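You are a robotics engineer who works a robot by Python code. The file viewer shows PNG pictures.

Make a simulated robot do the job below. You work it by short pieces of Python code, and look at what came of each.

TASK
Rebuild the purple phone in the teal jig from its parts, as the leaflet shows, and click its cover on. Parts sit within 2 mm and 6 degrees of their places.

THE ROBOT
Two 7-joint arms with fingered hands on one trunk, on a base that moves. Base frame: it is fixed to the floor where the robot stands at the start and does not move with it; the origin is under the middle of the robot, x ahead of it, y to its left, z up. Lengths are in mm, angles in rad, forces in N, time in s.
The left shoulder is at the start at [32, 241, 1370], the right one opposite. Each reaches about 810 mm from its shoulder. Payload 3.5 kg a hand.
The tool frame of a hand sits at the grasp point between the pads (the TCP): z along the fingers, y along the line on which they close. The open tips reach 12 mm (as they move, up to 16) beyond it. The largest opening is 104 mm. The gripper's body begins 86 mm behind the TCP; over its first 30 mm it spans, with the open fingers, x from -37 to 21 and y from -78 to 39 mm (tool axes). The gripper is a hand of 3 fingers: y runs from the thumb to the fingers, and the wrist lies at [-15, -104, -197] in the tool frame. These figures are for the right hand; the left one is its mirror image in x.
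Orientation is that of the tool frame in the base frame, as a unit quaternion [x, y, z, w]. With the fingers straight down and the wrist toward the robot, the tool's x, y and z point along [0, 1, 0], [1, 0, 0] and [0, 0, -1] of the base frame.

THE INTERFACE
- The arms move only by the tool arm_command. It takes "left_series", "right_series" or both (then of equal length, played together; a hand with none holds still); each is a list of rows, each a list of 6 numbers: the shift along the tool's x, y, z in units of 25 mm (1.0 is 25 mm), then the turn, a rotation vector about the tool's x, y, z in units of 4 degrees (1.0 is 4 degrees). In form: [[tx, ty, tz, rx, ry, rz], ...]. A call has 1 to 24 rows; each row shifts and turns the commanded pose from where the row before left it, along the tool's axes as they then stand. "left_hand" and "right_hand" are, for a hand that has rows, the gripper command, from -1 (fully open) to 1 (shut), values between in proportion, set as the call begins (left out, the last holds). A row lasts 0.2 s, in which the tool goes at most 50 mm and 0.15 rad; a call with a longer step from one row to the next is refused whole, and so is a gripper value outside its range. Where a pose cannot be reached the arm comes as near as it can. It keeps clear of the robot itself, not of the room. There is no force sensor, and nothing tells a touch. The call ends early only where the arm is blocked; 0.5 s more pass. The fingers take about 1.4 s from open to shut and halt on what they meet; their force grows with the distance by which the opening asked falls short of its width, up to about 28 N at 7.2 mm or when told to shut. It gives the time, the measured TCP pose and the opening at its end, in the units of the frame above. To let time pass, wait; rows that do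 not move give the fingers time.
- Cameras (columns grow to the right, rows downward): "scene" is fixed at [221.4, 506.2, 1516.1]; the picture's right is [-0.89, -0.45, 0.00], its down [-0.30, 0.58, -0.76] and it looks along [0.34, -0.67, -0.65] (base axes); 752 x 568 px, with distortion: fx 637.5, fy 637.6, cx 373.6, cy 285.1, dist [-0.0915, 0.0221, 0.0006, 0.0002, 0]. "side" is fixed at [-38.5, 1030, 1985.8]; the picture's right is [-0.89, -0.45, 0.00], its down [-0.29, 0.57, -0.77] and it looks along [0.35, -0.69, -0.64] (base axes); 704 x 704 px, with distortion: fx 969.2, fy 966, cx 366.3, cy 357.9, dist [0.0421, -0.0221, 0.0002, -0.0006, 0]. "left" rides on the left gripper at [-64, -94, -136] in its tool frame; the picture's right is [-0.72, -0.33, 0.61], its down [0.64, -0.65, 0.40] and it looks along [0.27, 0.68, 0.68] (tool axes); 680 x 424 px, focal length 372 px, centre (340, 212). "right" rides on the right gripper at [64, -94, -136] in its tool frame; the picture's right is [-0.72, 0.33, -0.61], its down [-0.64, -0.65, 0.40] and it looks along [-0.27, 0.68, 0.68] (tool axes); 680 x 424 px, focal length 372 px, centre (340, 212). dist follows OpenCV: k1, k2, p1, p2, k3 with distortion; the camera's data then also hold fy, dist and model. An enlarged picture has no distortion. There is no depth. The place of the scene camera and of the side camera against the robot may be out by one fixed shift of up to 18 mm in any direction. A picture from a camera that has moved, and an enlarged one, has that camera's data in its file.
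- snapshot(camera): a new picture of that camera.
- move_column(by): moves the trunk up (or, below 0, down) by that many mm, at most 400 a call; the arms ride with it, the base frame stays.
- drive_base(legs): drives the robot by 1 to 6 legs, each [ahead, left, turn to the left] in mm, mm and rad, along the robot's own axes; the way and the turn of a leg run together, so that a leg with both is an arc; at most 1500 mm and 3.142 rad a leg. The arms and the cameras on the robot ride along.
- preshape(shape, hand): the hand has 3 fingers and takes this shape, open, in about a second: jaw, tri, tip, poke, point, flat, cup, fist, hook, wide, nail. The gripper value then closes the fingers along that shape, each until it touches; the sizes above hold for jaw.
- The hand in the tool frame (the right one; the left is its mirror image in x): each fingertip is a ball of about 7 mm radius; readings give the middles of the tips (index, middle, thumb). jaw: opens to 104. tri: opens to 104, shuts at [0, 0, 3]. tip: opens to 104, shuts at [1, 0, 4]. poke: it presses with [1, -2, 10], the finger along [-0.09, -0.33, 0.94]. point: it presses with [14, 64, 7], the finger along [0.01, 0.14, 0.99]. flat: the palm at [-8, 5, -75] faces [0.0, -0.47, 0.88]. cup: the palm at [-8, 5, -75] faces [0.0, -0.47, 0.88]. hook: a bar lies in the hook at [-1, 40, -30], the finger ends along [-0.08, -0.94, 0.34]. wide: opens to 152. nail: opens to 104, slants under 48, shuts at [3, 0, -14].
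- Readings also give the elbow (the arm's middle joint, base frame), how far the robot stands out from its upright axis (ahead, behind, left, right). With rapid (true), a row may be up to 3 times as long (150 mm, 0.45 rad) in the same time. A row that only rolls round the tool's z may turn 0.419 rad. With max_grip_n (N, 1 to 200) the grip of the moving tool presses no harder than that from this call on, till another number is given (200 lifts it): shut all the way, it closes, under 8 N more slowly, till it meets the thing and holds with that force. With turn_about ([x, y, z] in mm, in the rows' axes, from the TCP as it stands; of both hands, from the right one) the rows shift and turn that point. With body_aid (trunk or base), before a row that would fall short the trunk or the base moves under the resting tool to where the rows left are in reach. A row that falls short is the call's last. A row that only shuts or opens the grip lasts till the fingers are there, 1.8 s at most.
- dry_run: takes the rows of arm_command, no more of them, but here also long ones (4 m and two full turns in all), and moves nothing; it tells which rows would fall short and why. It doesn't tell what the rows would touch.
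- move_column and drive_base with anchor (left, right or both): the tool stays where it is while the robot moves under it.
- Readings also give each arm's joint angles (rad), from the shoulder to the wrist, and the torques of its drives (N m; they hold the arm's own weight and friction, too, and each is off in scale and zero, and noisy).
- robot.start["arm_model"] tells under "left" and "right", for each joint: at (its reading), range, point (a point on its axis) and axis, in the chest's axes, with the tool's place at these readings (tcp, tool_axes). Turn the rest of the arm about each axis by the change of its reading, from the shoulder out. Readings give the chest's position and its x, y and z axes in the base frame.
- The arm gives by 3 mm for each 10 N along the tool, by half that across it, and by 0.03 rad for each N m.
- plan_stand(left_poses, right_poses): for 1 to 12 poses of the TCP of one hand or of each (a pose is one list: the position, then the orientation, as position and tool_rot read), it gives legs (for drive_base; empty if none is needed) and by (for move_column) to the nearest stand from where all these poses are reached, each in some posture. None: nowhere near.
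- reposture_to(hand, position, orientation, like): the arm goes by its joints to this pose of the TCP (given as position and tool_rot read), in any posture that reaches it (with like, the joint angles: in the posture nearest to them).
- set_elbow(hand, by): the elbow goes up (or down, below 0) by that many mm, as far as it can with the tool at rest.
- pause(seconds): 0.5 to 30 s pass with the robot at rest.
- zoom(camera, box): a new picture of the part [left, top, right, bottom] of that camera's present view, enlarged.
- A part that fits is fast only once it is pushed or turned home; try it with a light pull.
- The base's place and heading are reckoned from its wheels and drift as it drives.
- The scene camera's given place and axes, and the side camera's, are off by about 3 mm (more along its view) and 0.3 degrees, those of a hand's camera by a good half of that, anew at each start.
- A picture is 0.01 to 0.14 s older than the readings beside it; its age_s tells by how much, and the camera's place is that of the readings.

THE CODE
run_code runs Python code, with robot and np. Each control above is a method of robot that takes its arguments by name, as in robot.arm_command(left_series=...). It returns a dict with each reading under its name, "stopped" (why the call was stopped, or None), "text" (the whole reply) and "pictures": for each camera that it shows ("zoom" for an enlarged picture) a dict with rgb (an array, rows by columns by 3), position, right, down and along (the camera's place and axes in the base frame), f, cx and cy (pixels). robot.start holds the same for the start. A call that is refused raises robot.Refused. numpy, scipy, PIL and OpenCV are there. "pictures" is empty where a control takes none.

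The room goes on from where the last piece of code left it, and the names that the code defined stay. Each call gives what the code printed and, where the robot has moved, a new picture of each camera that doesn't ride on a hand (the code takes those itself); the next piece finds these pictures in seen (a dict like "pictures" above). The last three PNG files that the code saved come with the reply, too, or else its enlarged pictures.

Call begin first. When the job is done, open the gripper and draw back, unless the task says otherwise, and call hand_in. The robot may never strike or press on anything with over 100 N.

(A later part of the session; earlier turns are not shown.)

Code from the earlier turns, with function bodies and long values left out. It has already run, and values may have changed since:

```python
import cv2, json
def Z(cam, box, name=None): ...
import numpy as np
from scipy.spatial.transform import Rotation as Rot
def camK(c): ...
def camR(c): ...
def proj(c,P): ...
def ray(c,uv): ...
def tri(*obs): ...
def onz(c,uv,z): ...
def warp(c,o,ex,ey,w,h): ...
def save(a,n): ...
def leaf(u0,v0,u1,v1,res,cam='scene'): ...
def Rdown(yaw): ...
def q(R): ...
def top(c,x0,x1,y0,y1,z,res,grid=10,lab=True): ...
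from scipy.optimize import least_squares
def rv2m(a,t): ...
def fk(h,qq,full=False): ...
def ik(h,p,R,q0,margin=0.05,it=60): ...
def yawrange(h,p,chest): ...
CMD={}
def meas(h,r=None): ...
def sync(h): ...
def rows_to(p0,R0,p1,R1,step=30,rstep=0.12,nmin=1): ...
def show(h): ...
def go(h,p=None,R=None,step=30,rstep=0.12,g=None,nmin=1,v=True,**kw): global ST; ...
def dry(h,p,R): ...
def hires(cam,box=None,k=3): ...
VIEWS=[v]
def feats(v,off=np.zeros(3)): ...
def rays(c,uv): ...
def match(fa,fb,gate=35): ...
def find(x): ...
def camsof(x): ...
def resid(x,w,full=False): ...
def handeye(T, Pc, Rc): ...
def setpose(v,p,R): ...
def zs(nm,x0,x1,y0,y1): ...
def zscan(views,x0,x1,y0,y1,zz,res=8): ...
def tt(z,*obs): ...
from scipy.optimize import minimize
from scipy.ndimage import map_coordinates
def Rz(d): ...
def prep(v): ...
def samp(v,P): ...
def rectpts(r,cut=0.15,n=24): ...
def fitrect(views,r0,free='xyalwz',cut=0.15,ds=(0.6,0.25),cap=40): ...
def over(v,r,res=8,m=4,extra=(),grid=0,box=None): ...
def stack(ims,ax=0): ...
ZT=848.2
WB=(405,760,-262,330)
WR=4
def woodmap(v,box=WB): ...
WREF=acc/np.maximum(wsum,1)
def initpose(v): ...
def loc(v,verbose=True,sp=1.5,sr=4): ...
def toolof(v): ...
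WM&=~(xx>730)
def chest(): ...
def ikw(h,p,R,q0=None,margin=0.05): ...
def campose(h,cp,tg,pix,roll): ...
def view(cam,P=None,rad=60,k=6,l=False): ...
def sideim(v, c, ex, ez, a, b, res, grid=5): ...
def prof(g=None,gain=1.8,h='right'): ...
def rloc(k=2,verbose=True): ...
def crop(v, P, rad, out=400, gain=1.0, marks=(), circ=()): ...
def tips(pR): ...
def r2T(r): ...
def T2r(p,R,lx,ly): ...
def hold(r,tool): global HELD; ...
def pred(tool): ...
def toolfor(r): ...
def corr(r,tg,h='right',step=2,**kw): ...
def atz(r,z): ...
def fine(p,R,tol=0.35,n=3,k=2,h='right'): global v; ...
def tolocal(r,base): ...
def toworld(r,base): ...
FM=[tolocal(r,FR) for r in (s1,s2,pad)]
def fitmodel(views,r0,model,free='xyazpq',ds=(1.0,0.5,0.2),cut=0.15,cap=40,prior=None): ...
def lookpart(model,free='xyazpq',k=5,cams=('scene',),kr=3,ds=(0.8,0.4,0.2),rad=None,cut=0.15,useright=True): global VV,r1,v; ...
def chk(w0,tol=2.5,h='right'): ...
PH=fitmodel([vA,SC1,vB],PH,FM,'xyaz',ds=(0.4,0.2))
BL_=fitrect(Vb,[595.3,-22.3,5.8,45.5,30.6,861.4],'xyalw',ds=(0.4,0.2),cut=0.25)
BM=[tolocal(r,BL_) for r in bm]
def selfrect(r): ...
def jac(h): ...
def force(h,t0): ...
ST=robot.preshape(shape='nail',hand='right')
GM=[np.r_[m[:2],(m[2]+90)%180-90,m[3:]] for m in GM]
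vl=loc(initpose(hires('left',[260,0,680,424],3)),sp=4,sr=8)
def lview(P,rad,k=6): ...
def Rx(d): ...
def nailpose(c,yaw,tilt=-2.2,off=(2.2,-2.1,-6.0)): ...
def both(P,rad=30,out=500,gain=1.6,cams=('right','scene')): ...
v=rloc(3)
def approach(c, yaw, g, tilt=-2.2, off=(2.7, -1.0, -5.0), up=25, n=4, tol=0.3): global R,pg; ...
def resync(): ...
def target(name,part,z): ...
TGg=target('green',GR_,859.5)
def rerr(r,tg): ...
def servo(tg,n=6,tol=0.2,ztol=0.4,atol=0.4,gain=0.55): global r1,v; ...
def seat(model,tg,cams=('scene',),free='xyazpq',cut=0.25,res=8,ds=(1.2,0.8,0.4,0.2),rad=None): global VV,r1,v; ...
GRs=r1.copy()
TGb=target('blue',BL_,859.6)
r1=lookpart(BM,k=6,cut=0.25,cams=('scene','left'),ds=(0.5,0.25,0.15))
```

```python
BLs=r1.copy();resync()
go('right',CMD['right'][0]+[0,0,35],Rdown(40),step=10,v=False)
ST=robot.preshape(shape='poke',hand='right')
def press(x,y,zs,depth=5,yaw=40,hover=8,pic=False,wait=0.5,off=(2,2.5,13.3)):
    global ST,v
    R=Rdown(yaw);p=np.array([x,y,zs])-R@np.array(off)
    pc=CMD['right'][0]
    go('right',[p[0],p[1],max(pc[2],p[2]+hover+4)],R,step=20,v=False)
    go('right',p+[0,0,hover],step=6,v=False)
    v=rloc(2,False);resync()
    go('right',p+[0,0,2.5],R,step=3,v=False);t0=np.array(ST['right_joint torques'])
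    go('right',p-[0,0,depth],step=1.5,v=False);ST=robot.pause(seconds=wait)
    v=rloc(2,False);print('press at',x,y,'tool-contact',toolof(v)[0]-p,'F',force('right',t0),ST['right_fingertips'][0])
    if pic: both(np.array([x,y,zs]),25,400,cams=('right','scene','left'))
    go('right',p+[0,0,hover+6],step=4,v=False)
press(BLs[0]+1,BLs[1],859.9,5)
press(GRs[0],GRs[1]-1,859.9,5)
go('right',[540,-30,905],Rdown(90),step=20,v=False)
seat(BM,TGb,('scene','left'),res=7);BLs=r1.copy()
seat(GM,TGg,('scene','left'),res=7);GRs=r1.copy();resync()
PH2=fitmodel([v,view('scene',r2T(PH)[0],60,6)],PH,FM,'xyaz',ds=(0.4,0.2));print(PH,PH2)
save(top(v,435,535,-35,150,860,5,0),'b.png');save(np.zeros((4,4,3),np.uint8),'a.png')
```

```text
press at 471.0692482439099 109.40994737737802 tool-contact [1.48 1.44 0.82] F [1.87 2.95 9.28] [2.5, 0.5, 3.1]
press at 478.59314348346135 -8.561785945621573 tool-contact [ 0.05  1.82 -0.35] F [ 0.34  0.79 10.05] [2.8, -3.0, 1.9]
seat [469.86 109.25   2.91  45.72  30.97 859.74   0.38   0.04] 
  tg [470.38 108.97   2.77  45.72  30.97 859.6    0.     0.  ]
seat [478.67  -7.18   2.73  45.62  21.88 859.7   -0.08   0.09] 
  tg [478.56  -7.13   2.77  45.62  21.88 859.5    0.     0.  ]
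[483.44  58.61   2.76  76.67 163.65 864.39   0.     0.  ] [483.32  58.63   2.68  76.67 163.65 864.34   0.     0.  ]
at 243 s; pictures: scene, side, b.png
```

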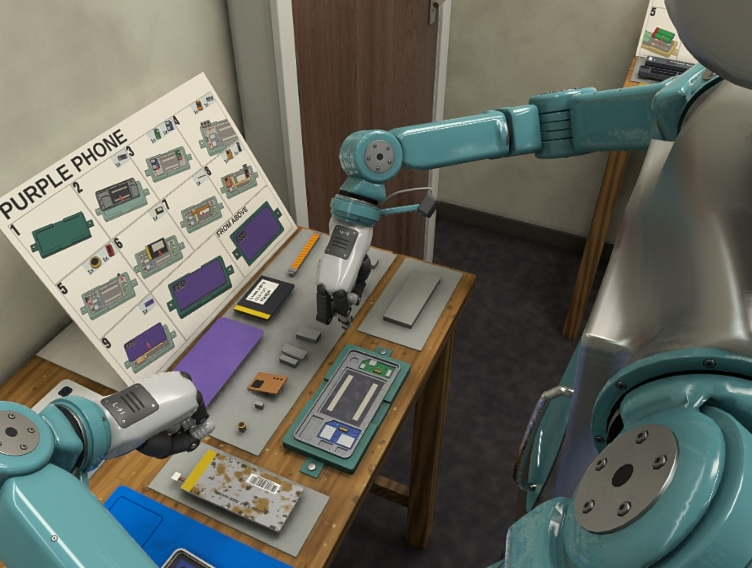

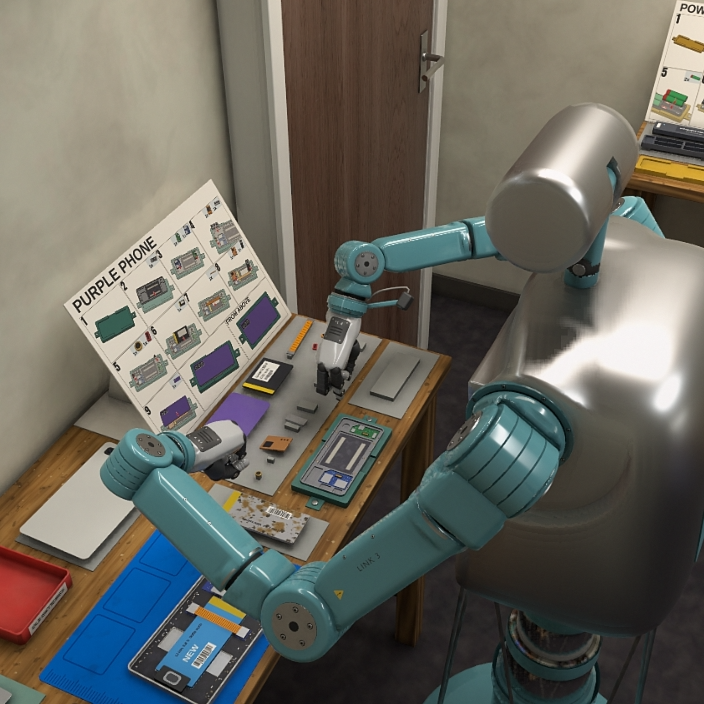

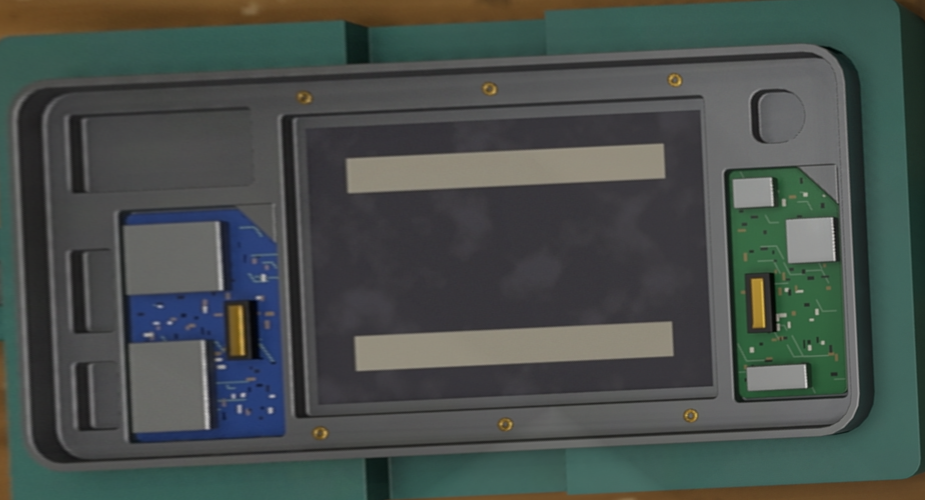

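```python
def closeview(P,rad,k=5):
    w_=view('right',P,rad,k);setpose(w_,v['position'],camR(v));return w_
go('right',[640,-235,905],Rdown(20),step=20,v=False)
v=rloc(3);c1=closeview([666,-195,853],35);v1=v
go('right',[690,-230,905],Rdown(75),step=20,v=False)
v=rloc(3);c2=closeview([666,-195,853],35);v2=v
go('right',[560,-250,960],Rdown(45),step=20,v=False)
c3=view('scene',[666,-195,853],30)
save(stack([top(w_,650,680,-225,-160,853,14,5) for w_ in (c1,c2,c3)]),'a.png')
save(stack([stack([crop(w_,P,11,300,1.5) for w_ in (c1,c2,c3)],1) for P in ([665,-210.5,853],[665,-173,852])]),'b.png')
```

```text
loc right 1856 corr 0.84 [-0.38  0.    0.15  0.17  0.26  2.42]
true tool [ 641.26 -234.9   904.92] vs cmd [ 1.26  0.1  -0.08] rot [-0.22 -0.11  0.18]
loc right 5159 corr 0.91 [-0.23  0.94  1.43 -1.    2.84 -0.7 ]
true tool [ 690.74 -228.16  906.51] vs cmd [0.74 1.84 1.51] rot [-0.09 -0.06  0.14]
at 250 s; pictures: scene, side, a.png, b.png
```

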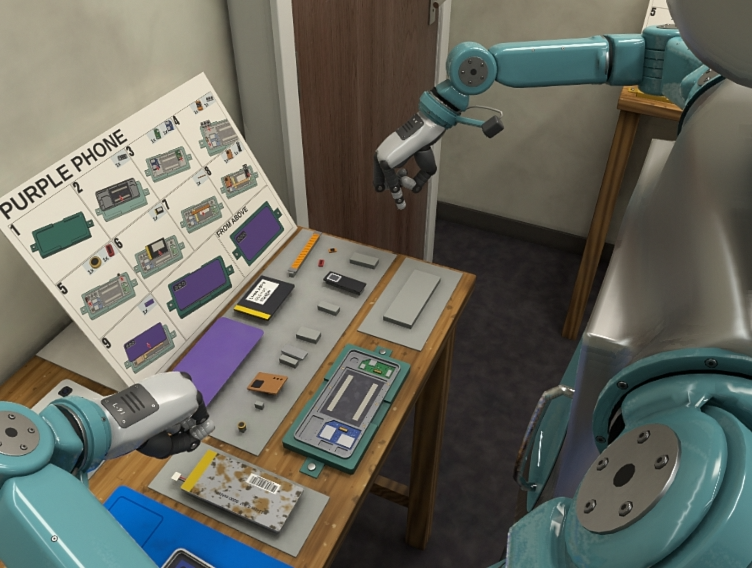

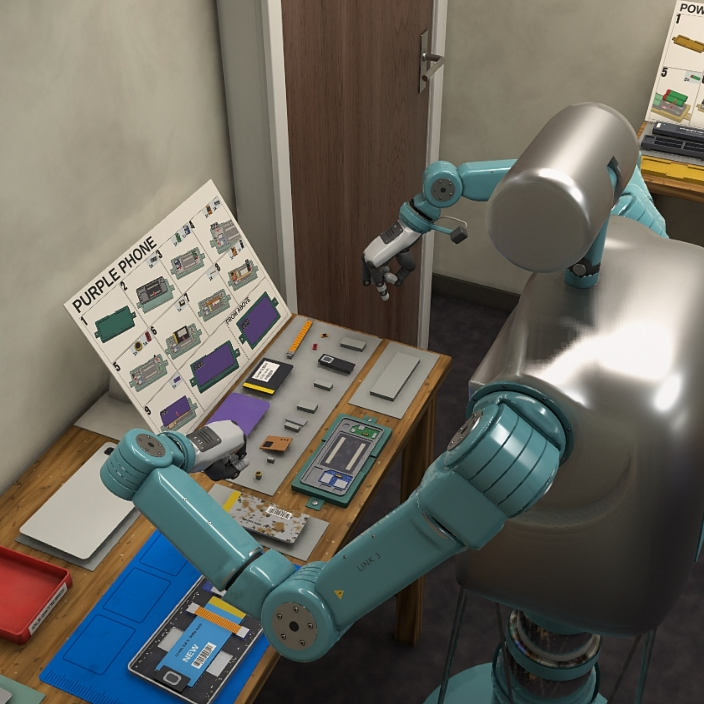

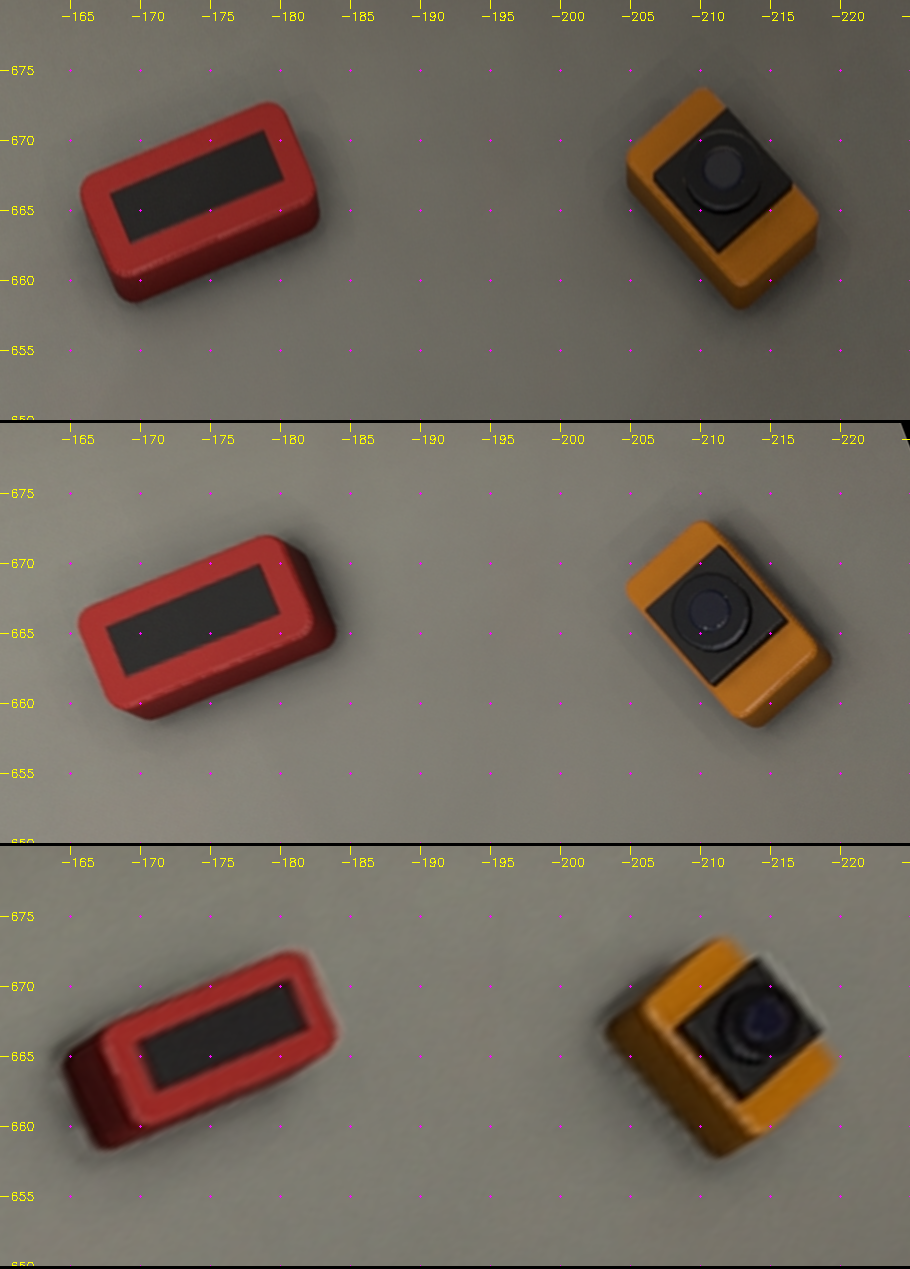

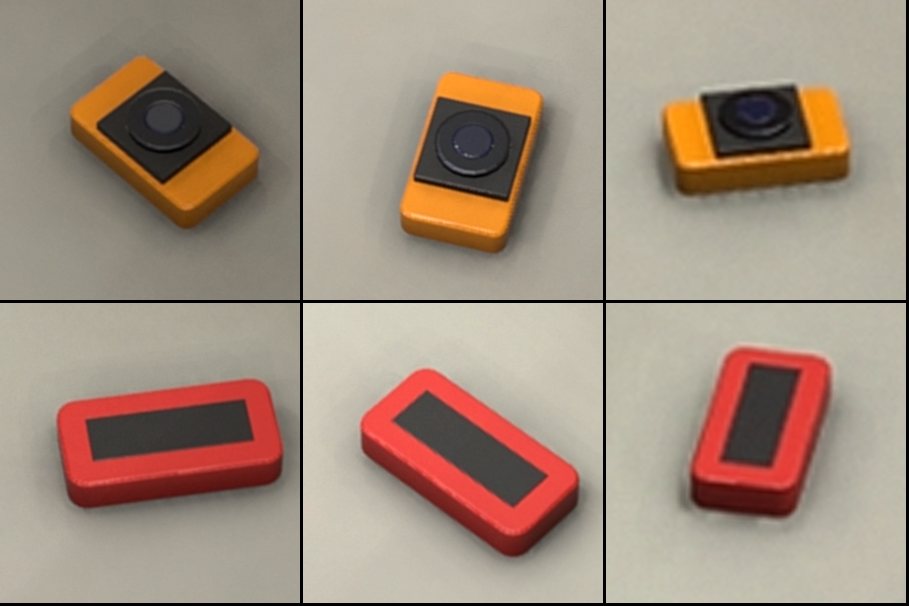

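```python
SL=hires('scene',[60,130,300,400],5);initpose(SL)
def bp(im,m=None,s1=1.5,s2=6):
    g=np.log(im.astype(np.float32).mean(2)+10)
    if m is None: m=(im.sum(2)>0)
    m=m.astype(np.float32)
    nb=lambda s: cv2.GaussianBlur(g*m,(0,0),s)/np.maximum(cv2.GaussianBlur(m,(0,0),s),1e-3)
    return (nb(s1)-nb(s2))*m,m
def lplane(u):
    R_=Rz(u[1])@Rot.from_euler('y',u[2],degrees=True).as_matrix()
    ex_=R_@[0,-1,0];ey_=R_@[0,0,-1];return np.array([u[0],0,850.])-ex_*170-ey_*150,ex_,ey_
LR=3;LW,LH=400*LR,140*LR
def lmap(v,u,s1=1.5,s2=6):
    o,ex_,ey_=lplane(u);im=warp(v,o,ex_/LR,ey_/LR,LW,LH)
    mk=np.full(v['rgb'].shape[:2],255,np.uint8);mk[v['rgb'].sum(2)==0]=0
    if v['cam']=='right':
        poly=(np.array([[265,300],[290,200],[350,160],[440,110],[680,110],[680,430],[265,430]],float)-[340,212])*v['f']/371.7+[v['cx'],v['cy']];cv2.fillPoly(mk,[poly.astype(np.int32)],0)
    vm=dict(v);vm['rgb']=mk;m=warp(vm,o,ex_/LR,ey_/LR,LW,LH)>250
    P=o+np.arange(LW)[None,:,None]*ex_/LR+np.arange(LH)[:,None,None]*ey_/LR
    m&=((P-v['position'])@v['along'])>50
    m=cv2.erode(m.astype(np.uint8),np.ones((7,7),np.uint8))
    return *bp(im,m,s1,s2),im
def lscore(u,s1,s2):
    b0,m0,_=lmap(SL,u,s1,s2);s=0
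    for w_ in (VIEWS[0],VIEWS[4],VIEWS[5]):
        b,m,_=lmap(w_,u,s1,s2);k=(m*m0)>0;s+=np.corrcoef(b[k],b0[k])[0,1]
    return -s/3
u=np.array([742,2.5,29.])
best=min(((lscore([a,2.5,c],6,20),a,c) for a in (736,739,742,745,748) for c in (26,29,32)));print(best);u=np.array([best[1],2.5,best[2]],float)
for s1_,s2_,d in ((5,18,1.5),(1.5,6,0.3)):
    o=minimize(lscore,u,args=(s1_,s2_),method='Nelder-Mead',options=dict(initial_simplex=u+np.vstack([np.zeros(3),np.eye(3)*d]),xatol=0.02,fatol=1e-3,maxfev=70));u=o.x;print(u,o.fun)
LU=u;LREF,LM,im=lmap(SL,LU);save(stack([im,lmap(VIEWS[4],LU)[2]]),'a.png')
```

```text
(np.float64(-0.958878715922888), 739, 29)
[738.4    2.69  30.13] -0.9718522747699451
[738.46   2.65  30.03] -0.9787588265101693
at 250 s; pictures: a.png
```

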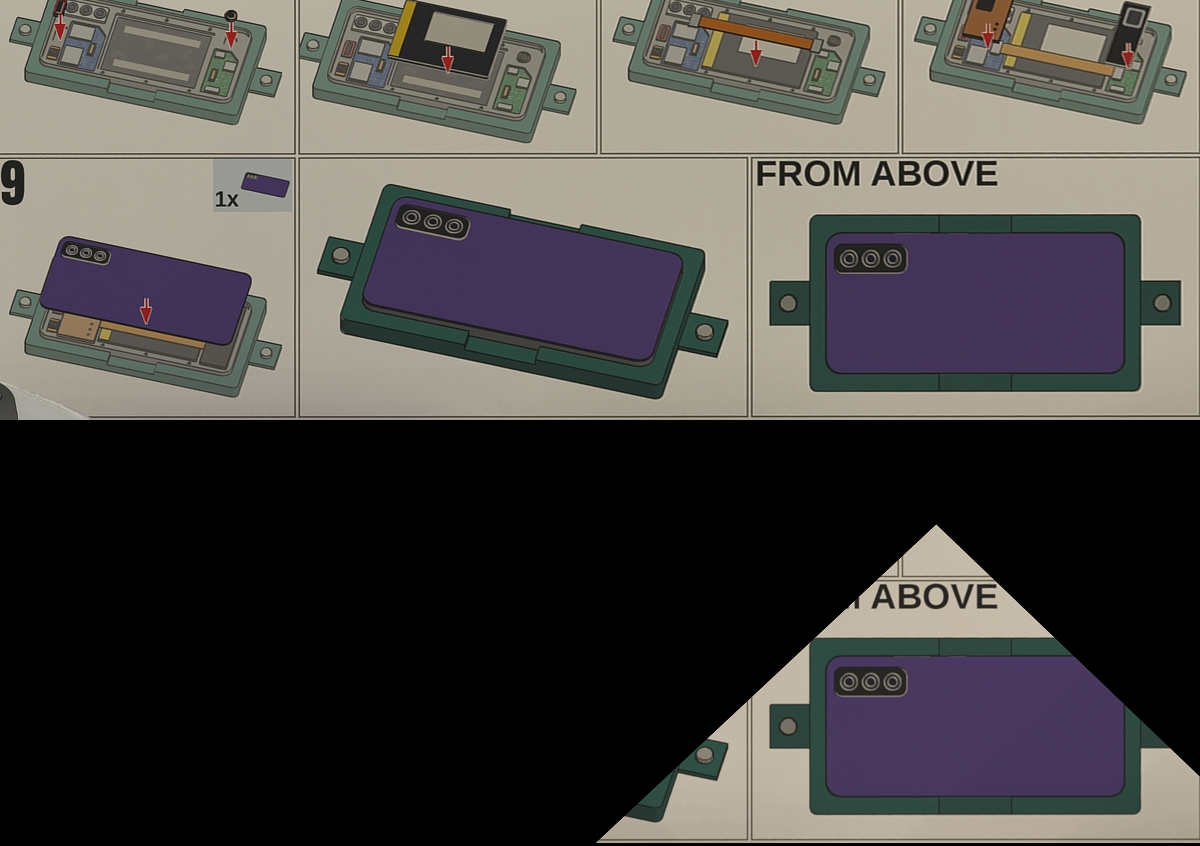

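```python
LM[370:,:130]=0
def loc(v,verbose=True,sp=1.5,sr=4):
    p0=v['position'].copy();R0=camR(v);T=[]
    b,m=woodmap(v);mm=(cv2.erode(m,np.ones((9,9),np.uint8))>0)&WM
    T.append((b,WREF,mm,np.array([WB[1],WB[3],ZT]),np.array([0,-1.,0]),np.array([-1.,0,0]),WR,20000))
    if v['cam']=='right':
        b,m,_=lmap(v,LU);mm=(cv2.erode(m*LM,np.ones((13,13),np.uint8))>0)&(cv2.GaussianBlur(np.abs(LREF),(0,0),2)>0.04)
        T.append((b,LREF,mm,*lplane(LU),LR,6000))
    Q_=[]
    for b,ref,mm,o,e1,e2,res,nmax in T:
        mm=mm.copy();mm[1::2]=False;mm[:,1::2]=False;ii,jj=np.nonzero(mm)
        if len(ii)<400: continue
        if len(ii)>nmax: k=np.random.RandomState(0).choice(len(ii),nmax,False);ii,jj=ii[k],jj[k]
        Q_.append((b,ref,ii,jj,o+jj[:,None]*e1/res+ii[:,None]*e2/res,o,e1,e2,res))
    if not Q_: print('loc: no reference in view');return v
    u=np.zeros(6)
    for sg in (5,2,0):
        W_=[]
        for b,ref,ii,jj,P,o,e1,e2,res in Q_:
            bb=cv2.GaussianBlur(b,(0,0),sg) if sg else b; rf=(cv2.GaussianBlur(ref,(0,0),sg) if sg else ref)[ii,jj]
            W_.append((bb,rf,np.clip(bb[ii,jj].std()/rf.std(),0.6,1.5),rf.std()*0.3,P,o,e1,e2,np.cross(e1,e2),res))
        def f(u,full=False):
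            out=[];Ru=Rot.from_rotvec(u[3:]*1e-3).as_matrix()
            for bb,rf,gain,sd,P,o,e1,e2,nn,res in W_:
                d=(P-p0-u[:3])@Ru;Q=p0-o+d*(((o-p0)@nn)/(d@nn))[:,None]
                s=map_coordinates(bb,[Q@e2*res,Q@e1*res],order=1)/gain
                out.append((len(s),round(np.corrcoef(s,rf)[0,1],2)) if full else np.arcsinh((s-rf)/sd)/6)
            return out if full else np.r_[np.concatenate(out),u[:3]/sp,u[3:]/sr]
        u=least_squares(f,u,lambda u:np.stack([(f(u+d)-f(u-d))/0.2 for d in np.eye(6)*0.1],1),max_nfev=10).x
    setpose(v,p0+u[:3],R0@Rot.from_rotvec(u[3:]*1e-3).as_matrix().T)
    if verbose: print('loc',v['cam'],[(a,float(b)) for a,b in f(u,True)],u)
    return v
for w_,c in ((v1,c1),(v2,c2)):
    loc(initpose(w_));setpose(c,w_['position'],camR(w_))
V3=[c1,c2,c3]
EP=fitrect(V3,[665.7,-173.6,-68,15.8,8,854.2],ds=(0.5,0.25,0.12),cut=0.2);print(EP)
ep2=fitrect(V3,[*EP[:3],11.8,3.8,EP[5]],ds=(0.5,0.25,0.12));print(ep2)
FC=fitrect(V3,[665.9,-211.2,42.5,13,8,854.2],ds=(0.5,0.25,0.12),cut=0.2);print(FC)
fc2=fitrect(V3,[*FC[:3],7.2,7.2,FC[5]+0.4],ds=(0.4,0.2,0.12));print(fc2)
save(stack([stack([over(w_,a,14,3,[b,atz(a,851.2)]) for w_ in V3],1) for a,b in ((EP,ep2),(FC,fc2))]),'a.png')
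```

```text
loc right [(1856, 0.84), (6000, 0.99)] [-0.66 -0.26 -0.08  1.14 -0.83  1.8 ]
loc right [(5159, 0.91), (3612, 0.97)] [-0.95  0.47  0.78  2.45 -0.29 -1.08]
[ 665.47 -174.48  -67.57   15.83    7.85  854.12]
[ 665.49 -174.48  -67.62   11.85    3.86  854.35]
[ 666.13 -212.08   41.28   12.72    8.62  853.71]
[ 665.86 -211.83   41.48    7.44    7.53  854.35]
at 250 s; pictures: a.png
```

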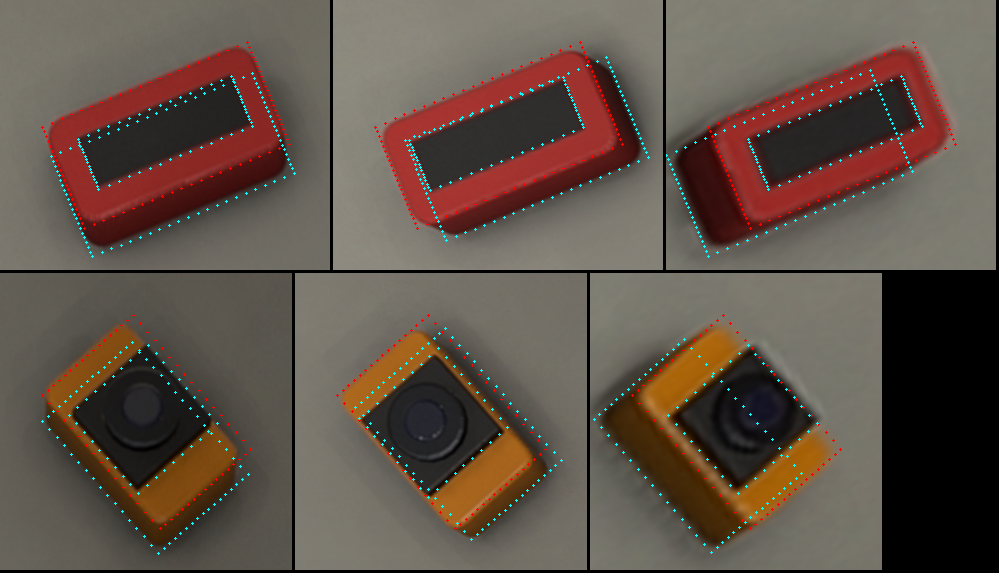

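```python
FC=np.array([665.86,-211.83,41.5,12.8,7.9,854.2]);FCM=[selfrect(FC),np.array([0,0,0,7.4,7.4,0.2,0,0])]
EPM=[selfrect(EP),np.array([0,0,0,11.85,3.86,0.2,0,0])]
ST=robot.preshape(shape='nail',hand='right')
go('right',g=0.72,nmin=6,v=False)
approach([FC[0],FC[1],852.3],FC[2]+1.5,0.72,up=30,n=5)
hold(FC,toolof(v))
both(r2T(FC)[0],22,450,cams=('right','scene'))
```

```text
fine err [-1.45 -0.28 -1.22] [ 0.29  0.07 -0.  ]
fine err [-0.47  0.28 -0.3 ] [ 0.31  0.03 -0.05]
fine err [-0.49  0.04 -1.57] [ 0.3  -0.01 -0.17]
fine err [ 1.62  1.02 -0.21] [-0.08 -0.22  0.05]
fine err [-1.43 -1.33  0.37] [-0.43  0.23 -0.13]
fine err [ 0.87  0.16 -0.42] [ 0.37 -0.08 -0.07]
fine err [-0.39 -0.24 -0.2 ] [ 0.31 -0.06 -0.02]
right p [ 668.4 -212.9  847.7] err [0.71 0.5  2.61] rerr [-0.63  0.05  0.29] w 14.5 elb [328.6, -350.2, 1108.4] chz 1252.4 stop None
[[3.2, 14.2, -14.1], [-9.5, -3.9, -46.5], [1.9, -15.0, -15.5]]
held at [ 2.77 -1.41 -6.72]
at 262 s; pictures: scene, side, a.png
```

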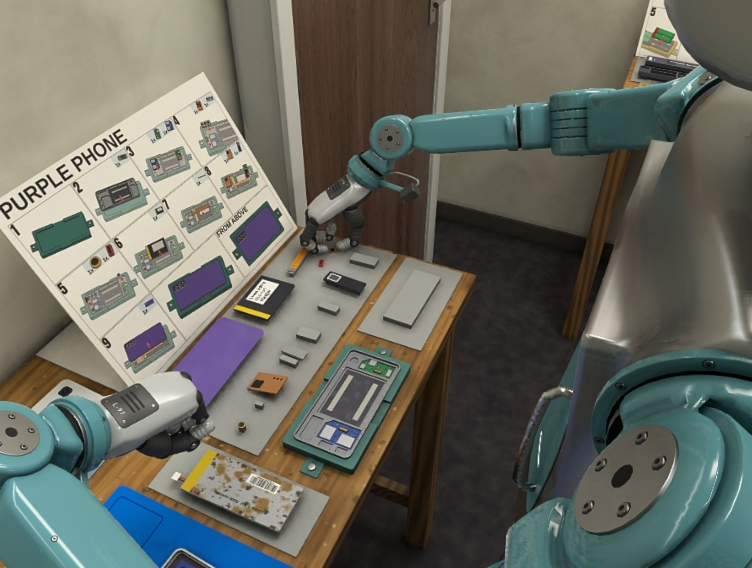

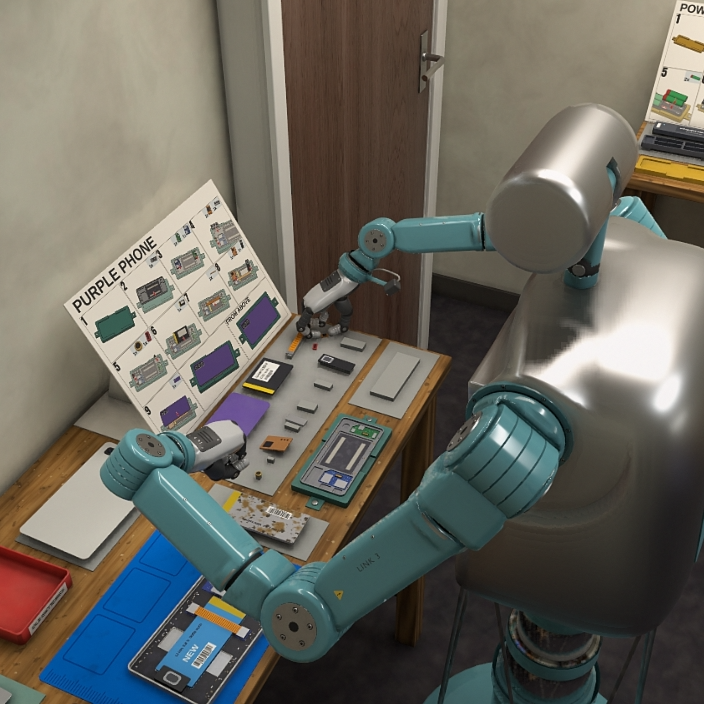

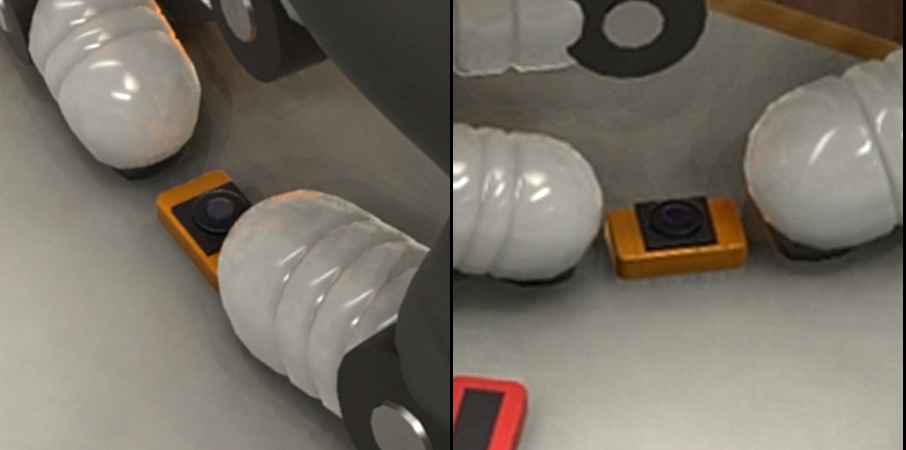

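```python
go('right',g=1,nmin=2,max_grip_n=4);print(ST['right_fingertips']);W0=ST['right_grip_width']
v=rloc(2);both(r2T(FC)[0],18,400,cams=('right','scene'));import shutil;shutil.copy('a.png','c.png')
chk(7.2)
go('right',CMD['right'][0]+[0,0,7],step=2);chk(7.2)
r1=lookpart(FCM,'xyaz',k=6,cut=0.2,ds=(0.8,0.4,0.2),rad=15);hold(r1,toolof(v));resync()
both(r2T(r1)[0],18,400,cams=('right','scene'))
save(stack([over(w_,r1,14,5,[toworld(m,r1) for m in FCM]) for w_ in VV],1),'b.png')
```

```text
right p [ 668.5 -212.6  847.7] err [0.81 0.8  2.61] rerr [-0.63  0.05  0.29] w 9.4 elb [326.7, -348.5, 1107.0] chz 1252.4 stop None
[[4.3, 10.6, -13.9], [-8.2, -5.0, -53.2], [2.1, -12.7, -14.8]]
loc right [(3390, 0.98)] [ 0.51  0.4   0.09 -2.53  0.73  0.33]
true tool [ 668.91 -212.5   847.65] vs cmd [1.22 0.91 2.56] rot [-0.77  0.09  0.31]
right p [ 669.3 -212.9  852.8] err [1.61 0.5  0.71] rerr [-0.63  0.05  0.29] w 9.1 elb [331.2, -353.0, 1105.9] chz 1252.4 stop None
loc right [(4259, 0.99)] [ 0.37  1.24  0.24 -2.32  0.87  0.18]
true tool [ 669.55 -211.94  852.89] vs cmd [1.86 1.46 0.8 ] rot [-0.76  0.1   0.3 ]
pred [ 666.46 -211.02   41.46   12.8     7.9   859.55   -0.01    0.02]
fit  [ 665.98 -210.38   44.76   12.8     7.9   859.67   -0.01    0.02]
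held at [ 3.55 -1.32 -6.84]
at 264 s; pictures: scene, side, c.png, a.png, b.png
```

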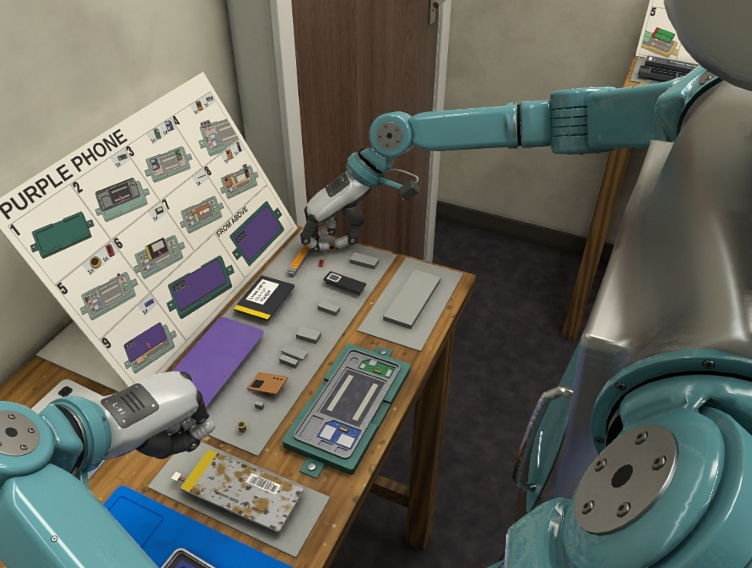

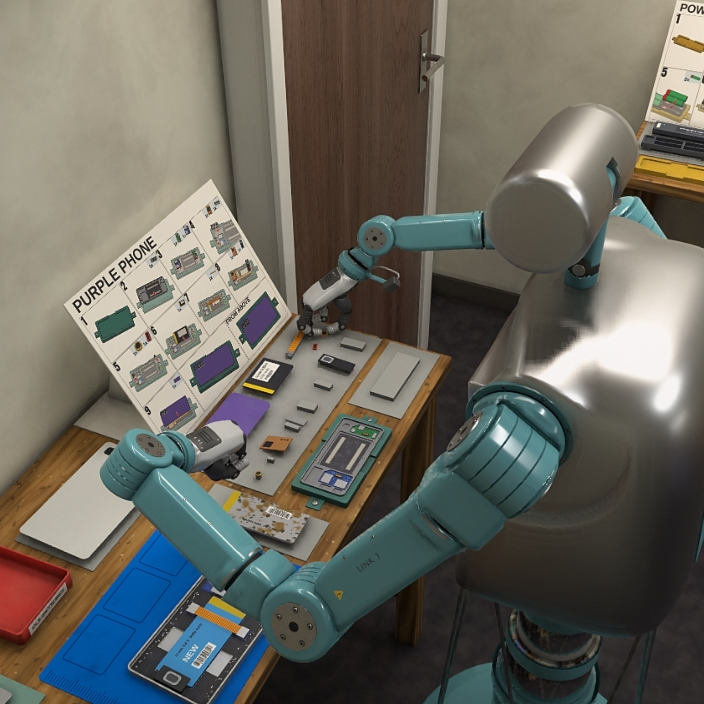

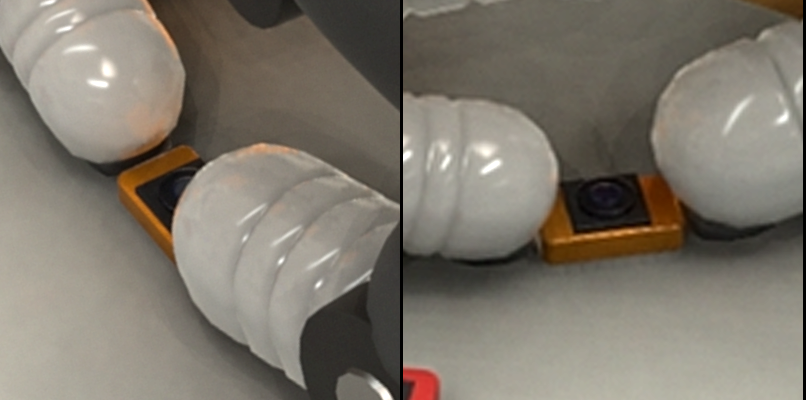

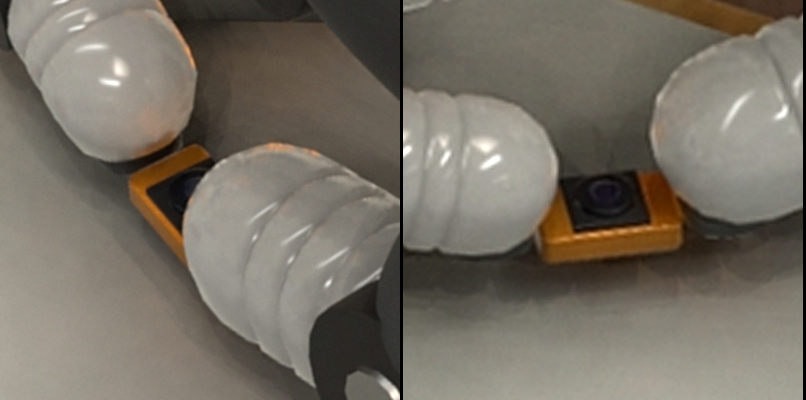

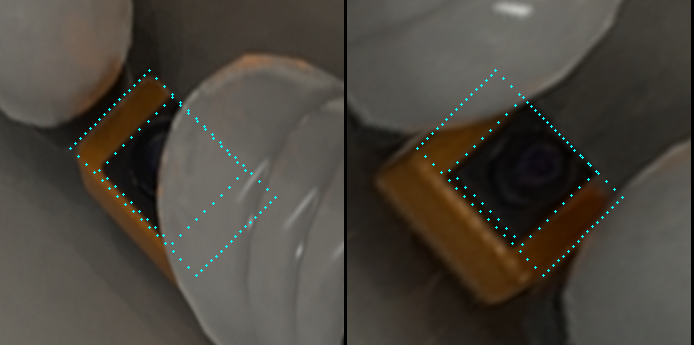

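```python
PH=PH2.copy();PH[:3]=483.38,58.62,2.72
TGf=target('fcam',FC,861.5);print(TGf)
W0=9.1
go('right',CMD['right'][0]+[0,0,22],step=5,v=False);chk(W0)
dry('right',*toolfor(atz(TGf,882)))
go('right',*toolfor(atz(TGf,882)),step=14,v=False);chk(W0)
go('right',*toolfor(atz(TGf,871)),step=3);chk(W0)
def relocleft():
    global vl
    vl=loc(initpose(hires('left',[260,0,680,424],3)),sp=4,sr=8)
relocleft()
r1=lookpart(FCM,'xyaz',k=6,kr=4,cut=0.2,cams=('scene','left'),ds=(0.8,0.4,0.2),rad=15);hold(r1,toolof(v))
both(r2T(r1)[0],18,400,cams=('right','scene','left'))
save(stack([over(w_,r1,14,5,[toworld(m,r1) for m in FCM]) for w_ in VV],1),'b.png')
```

```text
[455.79 129.65   2.72  12.8    7.9  861.5    0.     0.  ]
every row is in reach
right fingertips at the last pose, as now bent (base frame): [[468.0, 129.0, 891.0], [452.0, 116.0, 932.0], [444.0, 128.0, 892.0]]
right p [458.1 125.6 866.2] err [ 0.7  -0.5   1.98] rerr [ 0.42 -0.4  -0.13] w 9.1 elb [297.5, -157.4, 985.0] chz 1251.7 stop None
loc left [(20000, 0.79)] [ 0.26 -2.84 -4.97 -3.23  2.35  3.93]
loc right [(20000, 0.89)] [-0.83 -1.4  -0.23  1.95  0.78 -1.15]
true tool [457.09 124.34 865.77] vs cmd [-0.3  -1.76  1.55] rot [ 0.53 -0.36 -0.2 ]
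pred [455.46 127.83   2.53  12.8    7.9  872.57   0.53  -0.36]
fit  [456.34 128.34   2.24  12.8    7.9  872.83   0.53  -0.36]
held at [ 4.05 -0.42 -7.06]
at 274 s; pictures: scene, side, a.png, b.png
```

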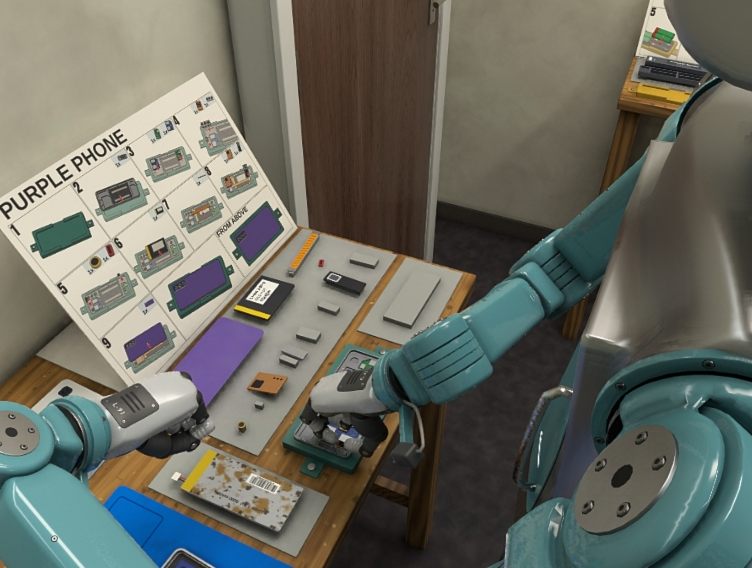

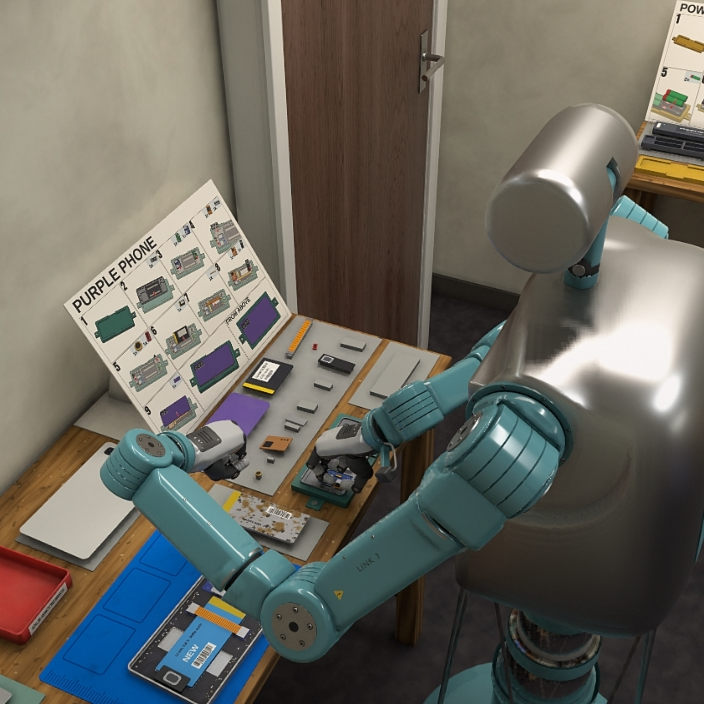

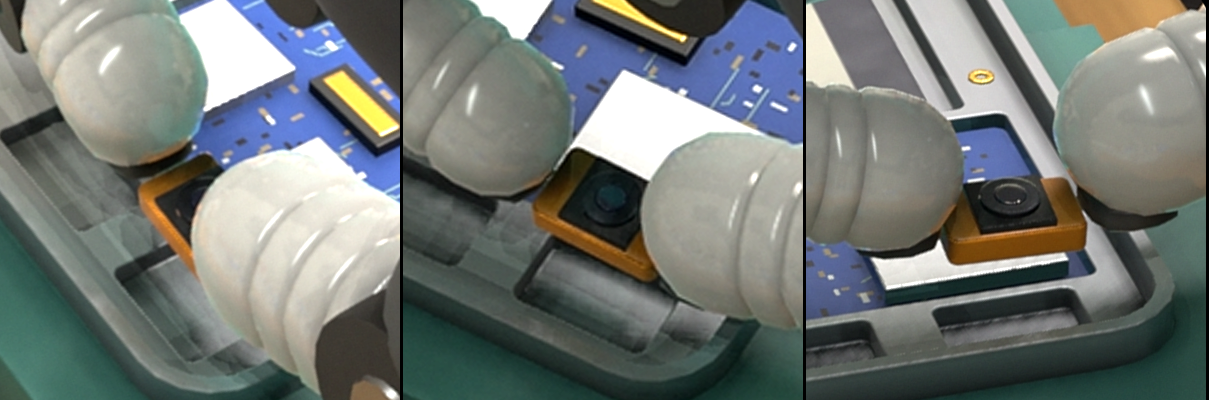

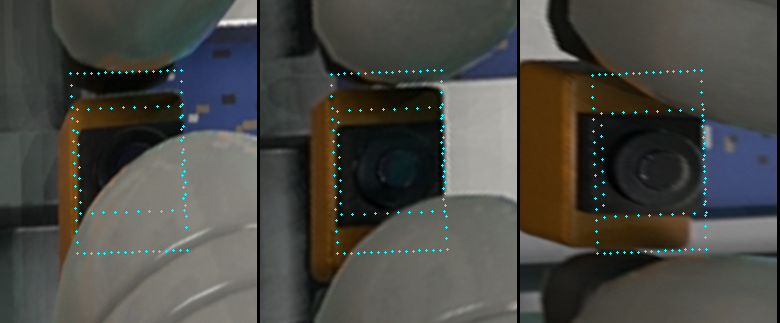

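```python
def warm(I): return np.clip((I[...,0]-np.maximum(I[...,2],0.0))/(I.sum(-1)+15),0.08,0.36)
def fitbox(views,r0,h,inner=None,free='xyaz',ds=(1.0,0.5,0.25,0.15),cut=0.22,chroma=warm):
    r=np.array(r0,float)
    if len(r)<8: r=np.r_[r,0,0]
    idx=['xyalwzpq'.index(k) for k in free];sc=np.array([1,1,57/max(r[3],r[4])*2,1,1,1,57/r[4]*2,57/r[3]*2])[idx]
    PL,NL=rectpts(selfrect(r),cut);p,R=r2T(r);E=[]
    for w_ in views:
        P=PL.copy();N=np.repeat(NL[:,None],P.shape[1],1)
        for s in range(4):
            if (R@NL[s])@(w_['position']-p)>0: P[s,:,2]-=h
        P=P.reshape(-1,3);N=N.reshape(-1,3)
        if inner is not None:
            a,b=rectpts(inner,0.1);P=np.r_[P,a.reshape(-1,3)];N=np.r_[N,-np.repeat(b,a.shape[1],0)]
        E.append((P,N))
    for d in ds:
        def f(u):
            rr=r.copy();rr[idx]+=u*sc;p,R=r2T(rr);s=0
            for w_,(P,N) in zip(views,E):
                Q=(P[None]+np.array([-d,-d/2,d/2,d])[:,None,None]*N[None])@R.T+p
                C=np.nan_to_num(chroma(samp(w_,Q)));s+=(C[0]+C[1]-C[2]-C[3]).mean()
            return -s
        u=np.zeros(len(idx))
        for rep in range(2):
            u=minimize(f,u,method='Nelder-Mead',options=dict(initial_simplex=u+np.vstack([np.zeros(len(idx)),np.eye(len(idx))*d/(1+rep)]),xatol=0.01,fatol=1e-5)).x
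        r[idx]+=u*sc
    return r
def boxim(VV,r,h,inner,res=14,m=5): return stack([over(w_,r,res,m,[toworld(np.array([0,0,0,r[3],r[4],-h,0,0]),r)]+([toworld(inner,r)] if inner is not None else [])) for w_ in VV],1)
r1=fitbox(VV,[455.4,127.9,2.5,12.8,7.9,872.5,0,0],3,FCM[1]);print(r1)
r1=fitbox(VV,r1,3,FCM[1],'xyazpq',ds=(0.3,0.15));print(r1);hold(r1,toolof(v))
save(boxim(VV,r1,3,FCM[1]),'b.png')
```

```text
[455.66 127.58   2.66  12.8    7.9  871.49   0.     0.  ]
[455.63 127.61   1.15  12.8    7.9  871.67  -1.94   1.24]
held at [ 3.32 -1.18 -5.93]
at 274 s; pictures: b.png
```

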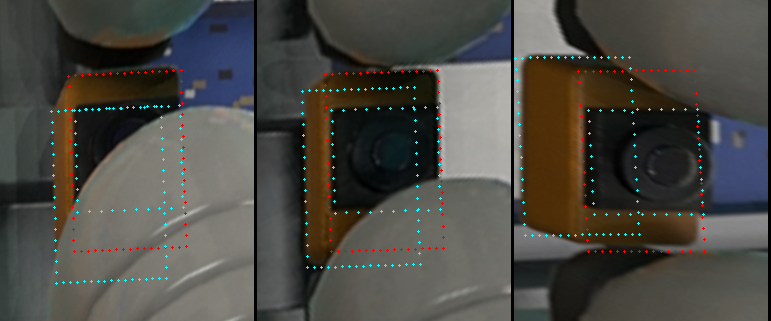

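```python
r1[2]=2.0;r1[6:]=0,0;hold(r1,toolof(v))
def lookbox(h,inner,free='xyaz',cams=('scene','left'),ds=(0.6,0.3,0.15),rad=15,chroma=warm,cut=0.22):
    global v,r1,VV
    v=rloc(2,False);r0=pred(toolof(v));P=r2T(r0)[0];print('pred',r0)
    VV=[closeview(P,rad,4)]+[lview(P,rad) if c=='left' else view(c,P,rad) for c in cams]
    r1=fitbox(VV,r0,h,inner,free,ds,cut,chroma);print('fit ',r1)
    save(boxim(VV,r1,h,inner),'b.png');save(stack([crop(w_,P,rad+2,400,1.6) for w_ in VV],1),'a.png')
    return r1
servo(atz(TGf,867),3);chk(W0)
lookbox(3,FCM[1]);hold(r1,toolof(v))
tg=atz(TGf,865.6);tg[0]-=0.15
servo(tg,8,tol=0.25,ztol=0.5,atol=1);chk(W0)
lookbox(3,FCM[1]);print(TGf)
```

```text
held at [ 3.32 -1.18 -5.93]
servo [ 0.2   2.16 -4.68] [-0.   -0.    0.73]
servo [-0.38  0.45 -0.68] [-0.    0.    0.22]
servo [ 0.   -0.31 -0.62] [-0.02  0.    0.23]
pred [455.78 129.97   2.5   12.8    7.9  867.62   0.02  -0.  ]
fit  [455.79 130.     1.77  12.8    7.9  867.46   0.02  -0.  ]
held at [ 3.35 -1.17 -5.77]
servo [-0.18 -0.34 -1.82] [-0.01  0.01  0.95]
servo [-0.03 -0.4  -0.64] [-0.01 -0.01  0.26]
servo [-0.41  0.35  0.3 ] [-0.02  0.    0.16]
servo [-0.05 -0.38  0.23] [-0.01 -0.02  0.19]
servo [ 0.15 -0.34 -0.56] [-0.01 -0.04  0.17]
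servo [-0.37  0.42  0.27] [-0.02 -0.02 -0.04]
servo [-0.42  0.44  0.18] [ 0.01 -0.   -0.33]
servo [0.8  0.13 0.13] [-0.03 -0.03 -0.32]
pred [454.83 129.52   3.05  12.8    7.9  865.49   0.03   0.03]
fit  [454.93 129.41   2.19  12.8    7.9  865.29   0.03   0.03]
[455.79 129.65   2.72  12.8    7.9  861.5    0.     0.  ]
at 278 s; pictures: scene, side, b.png, a.png
```

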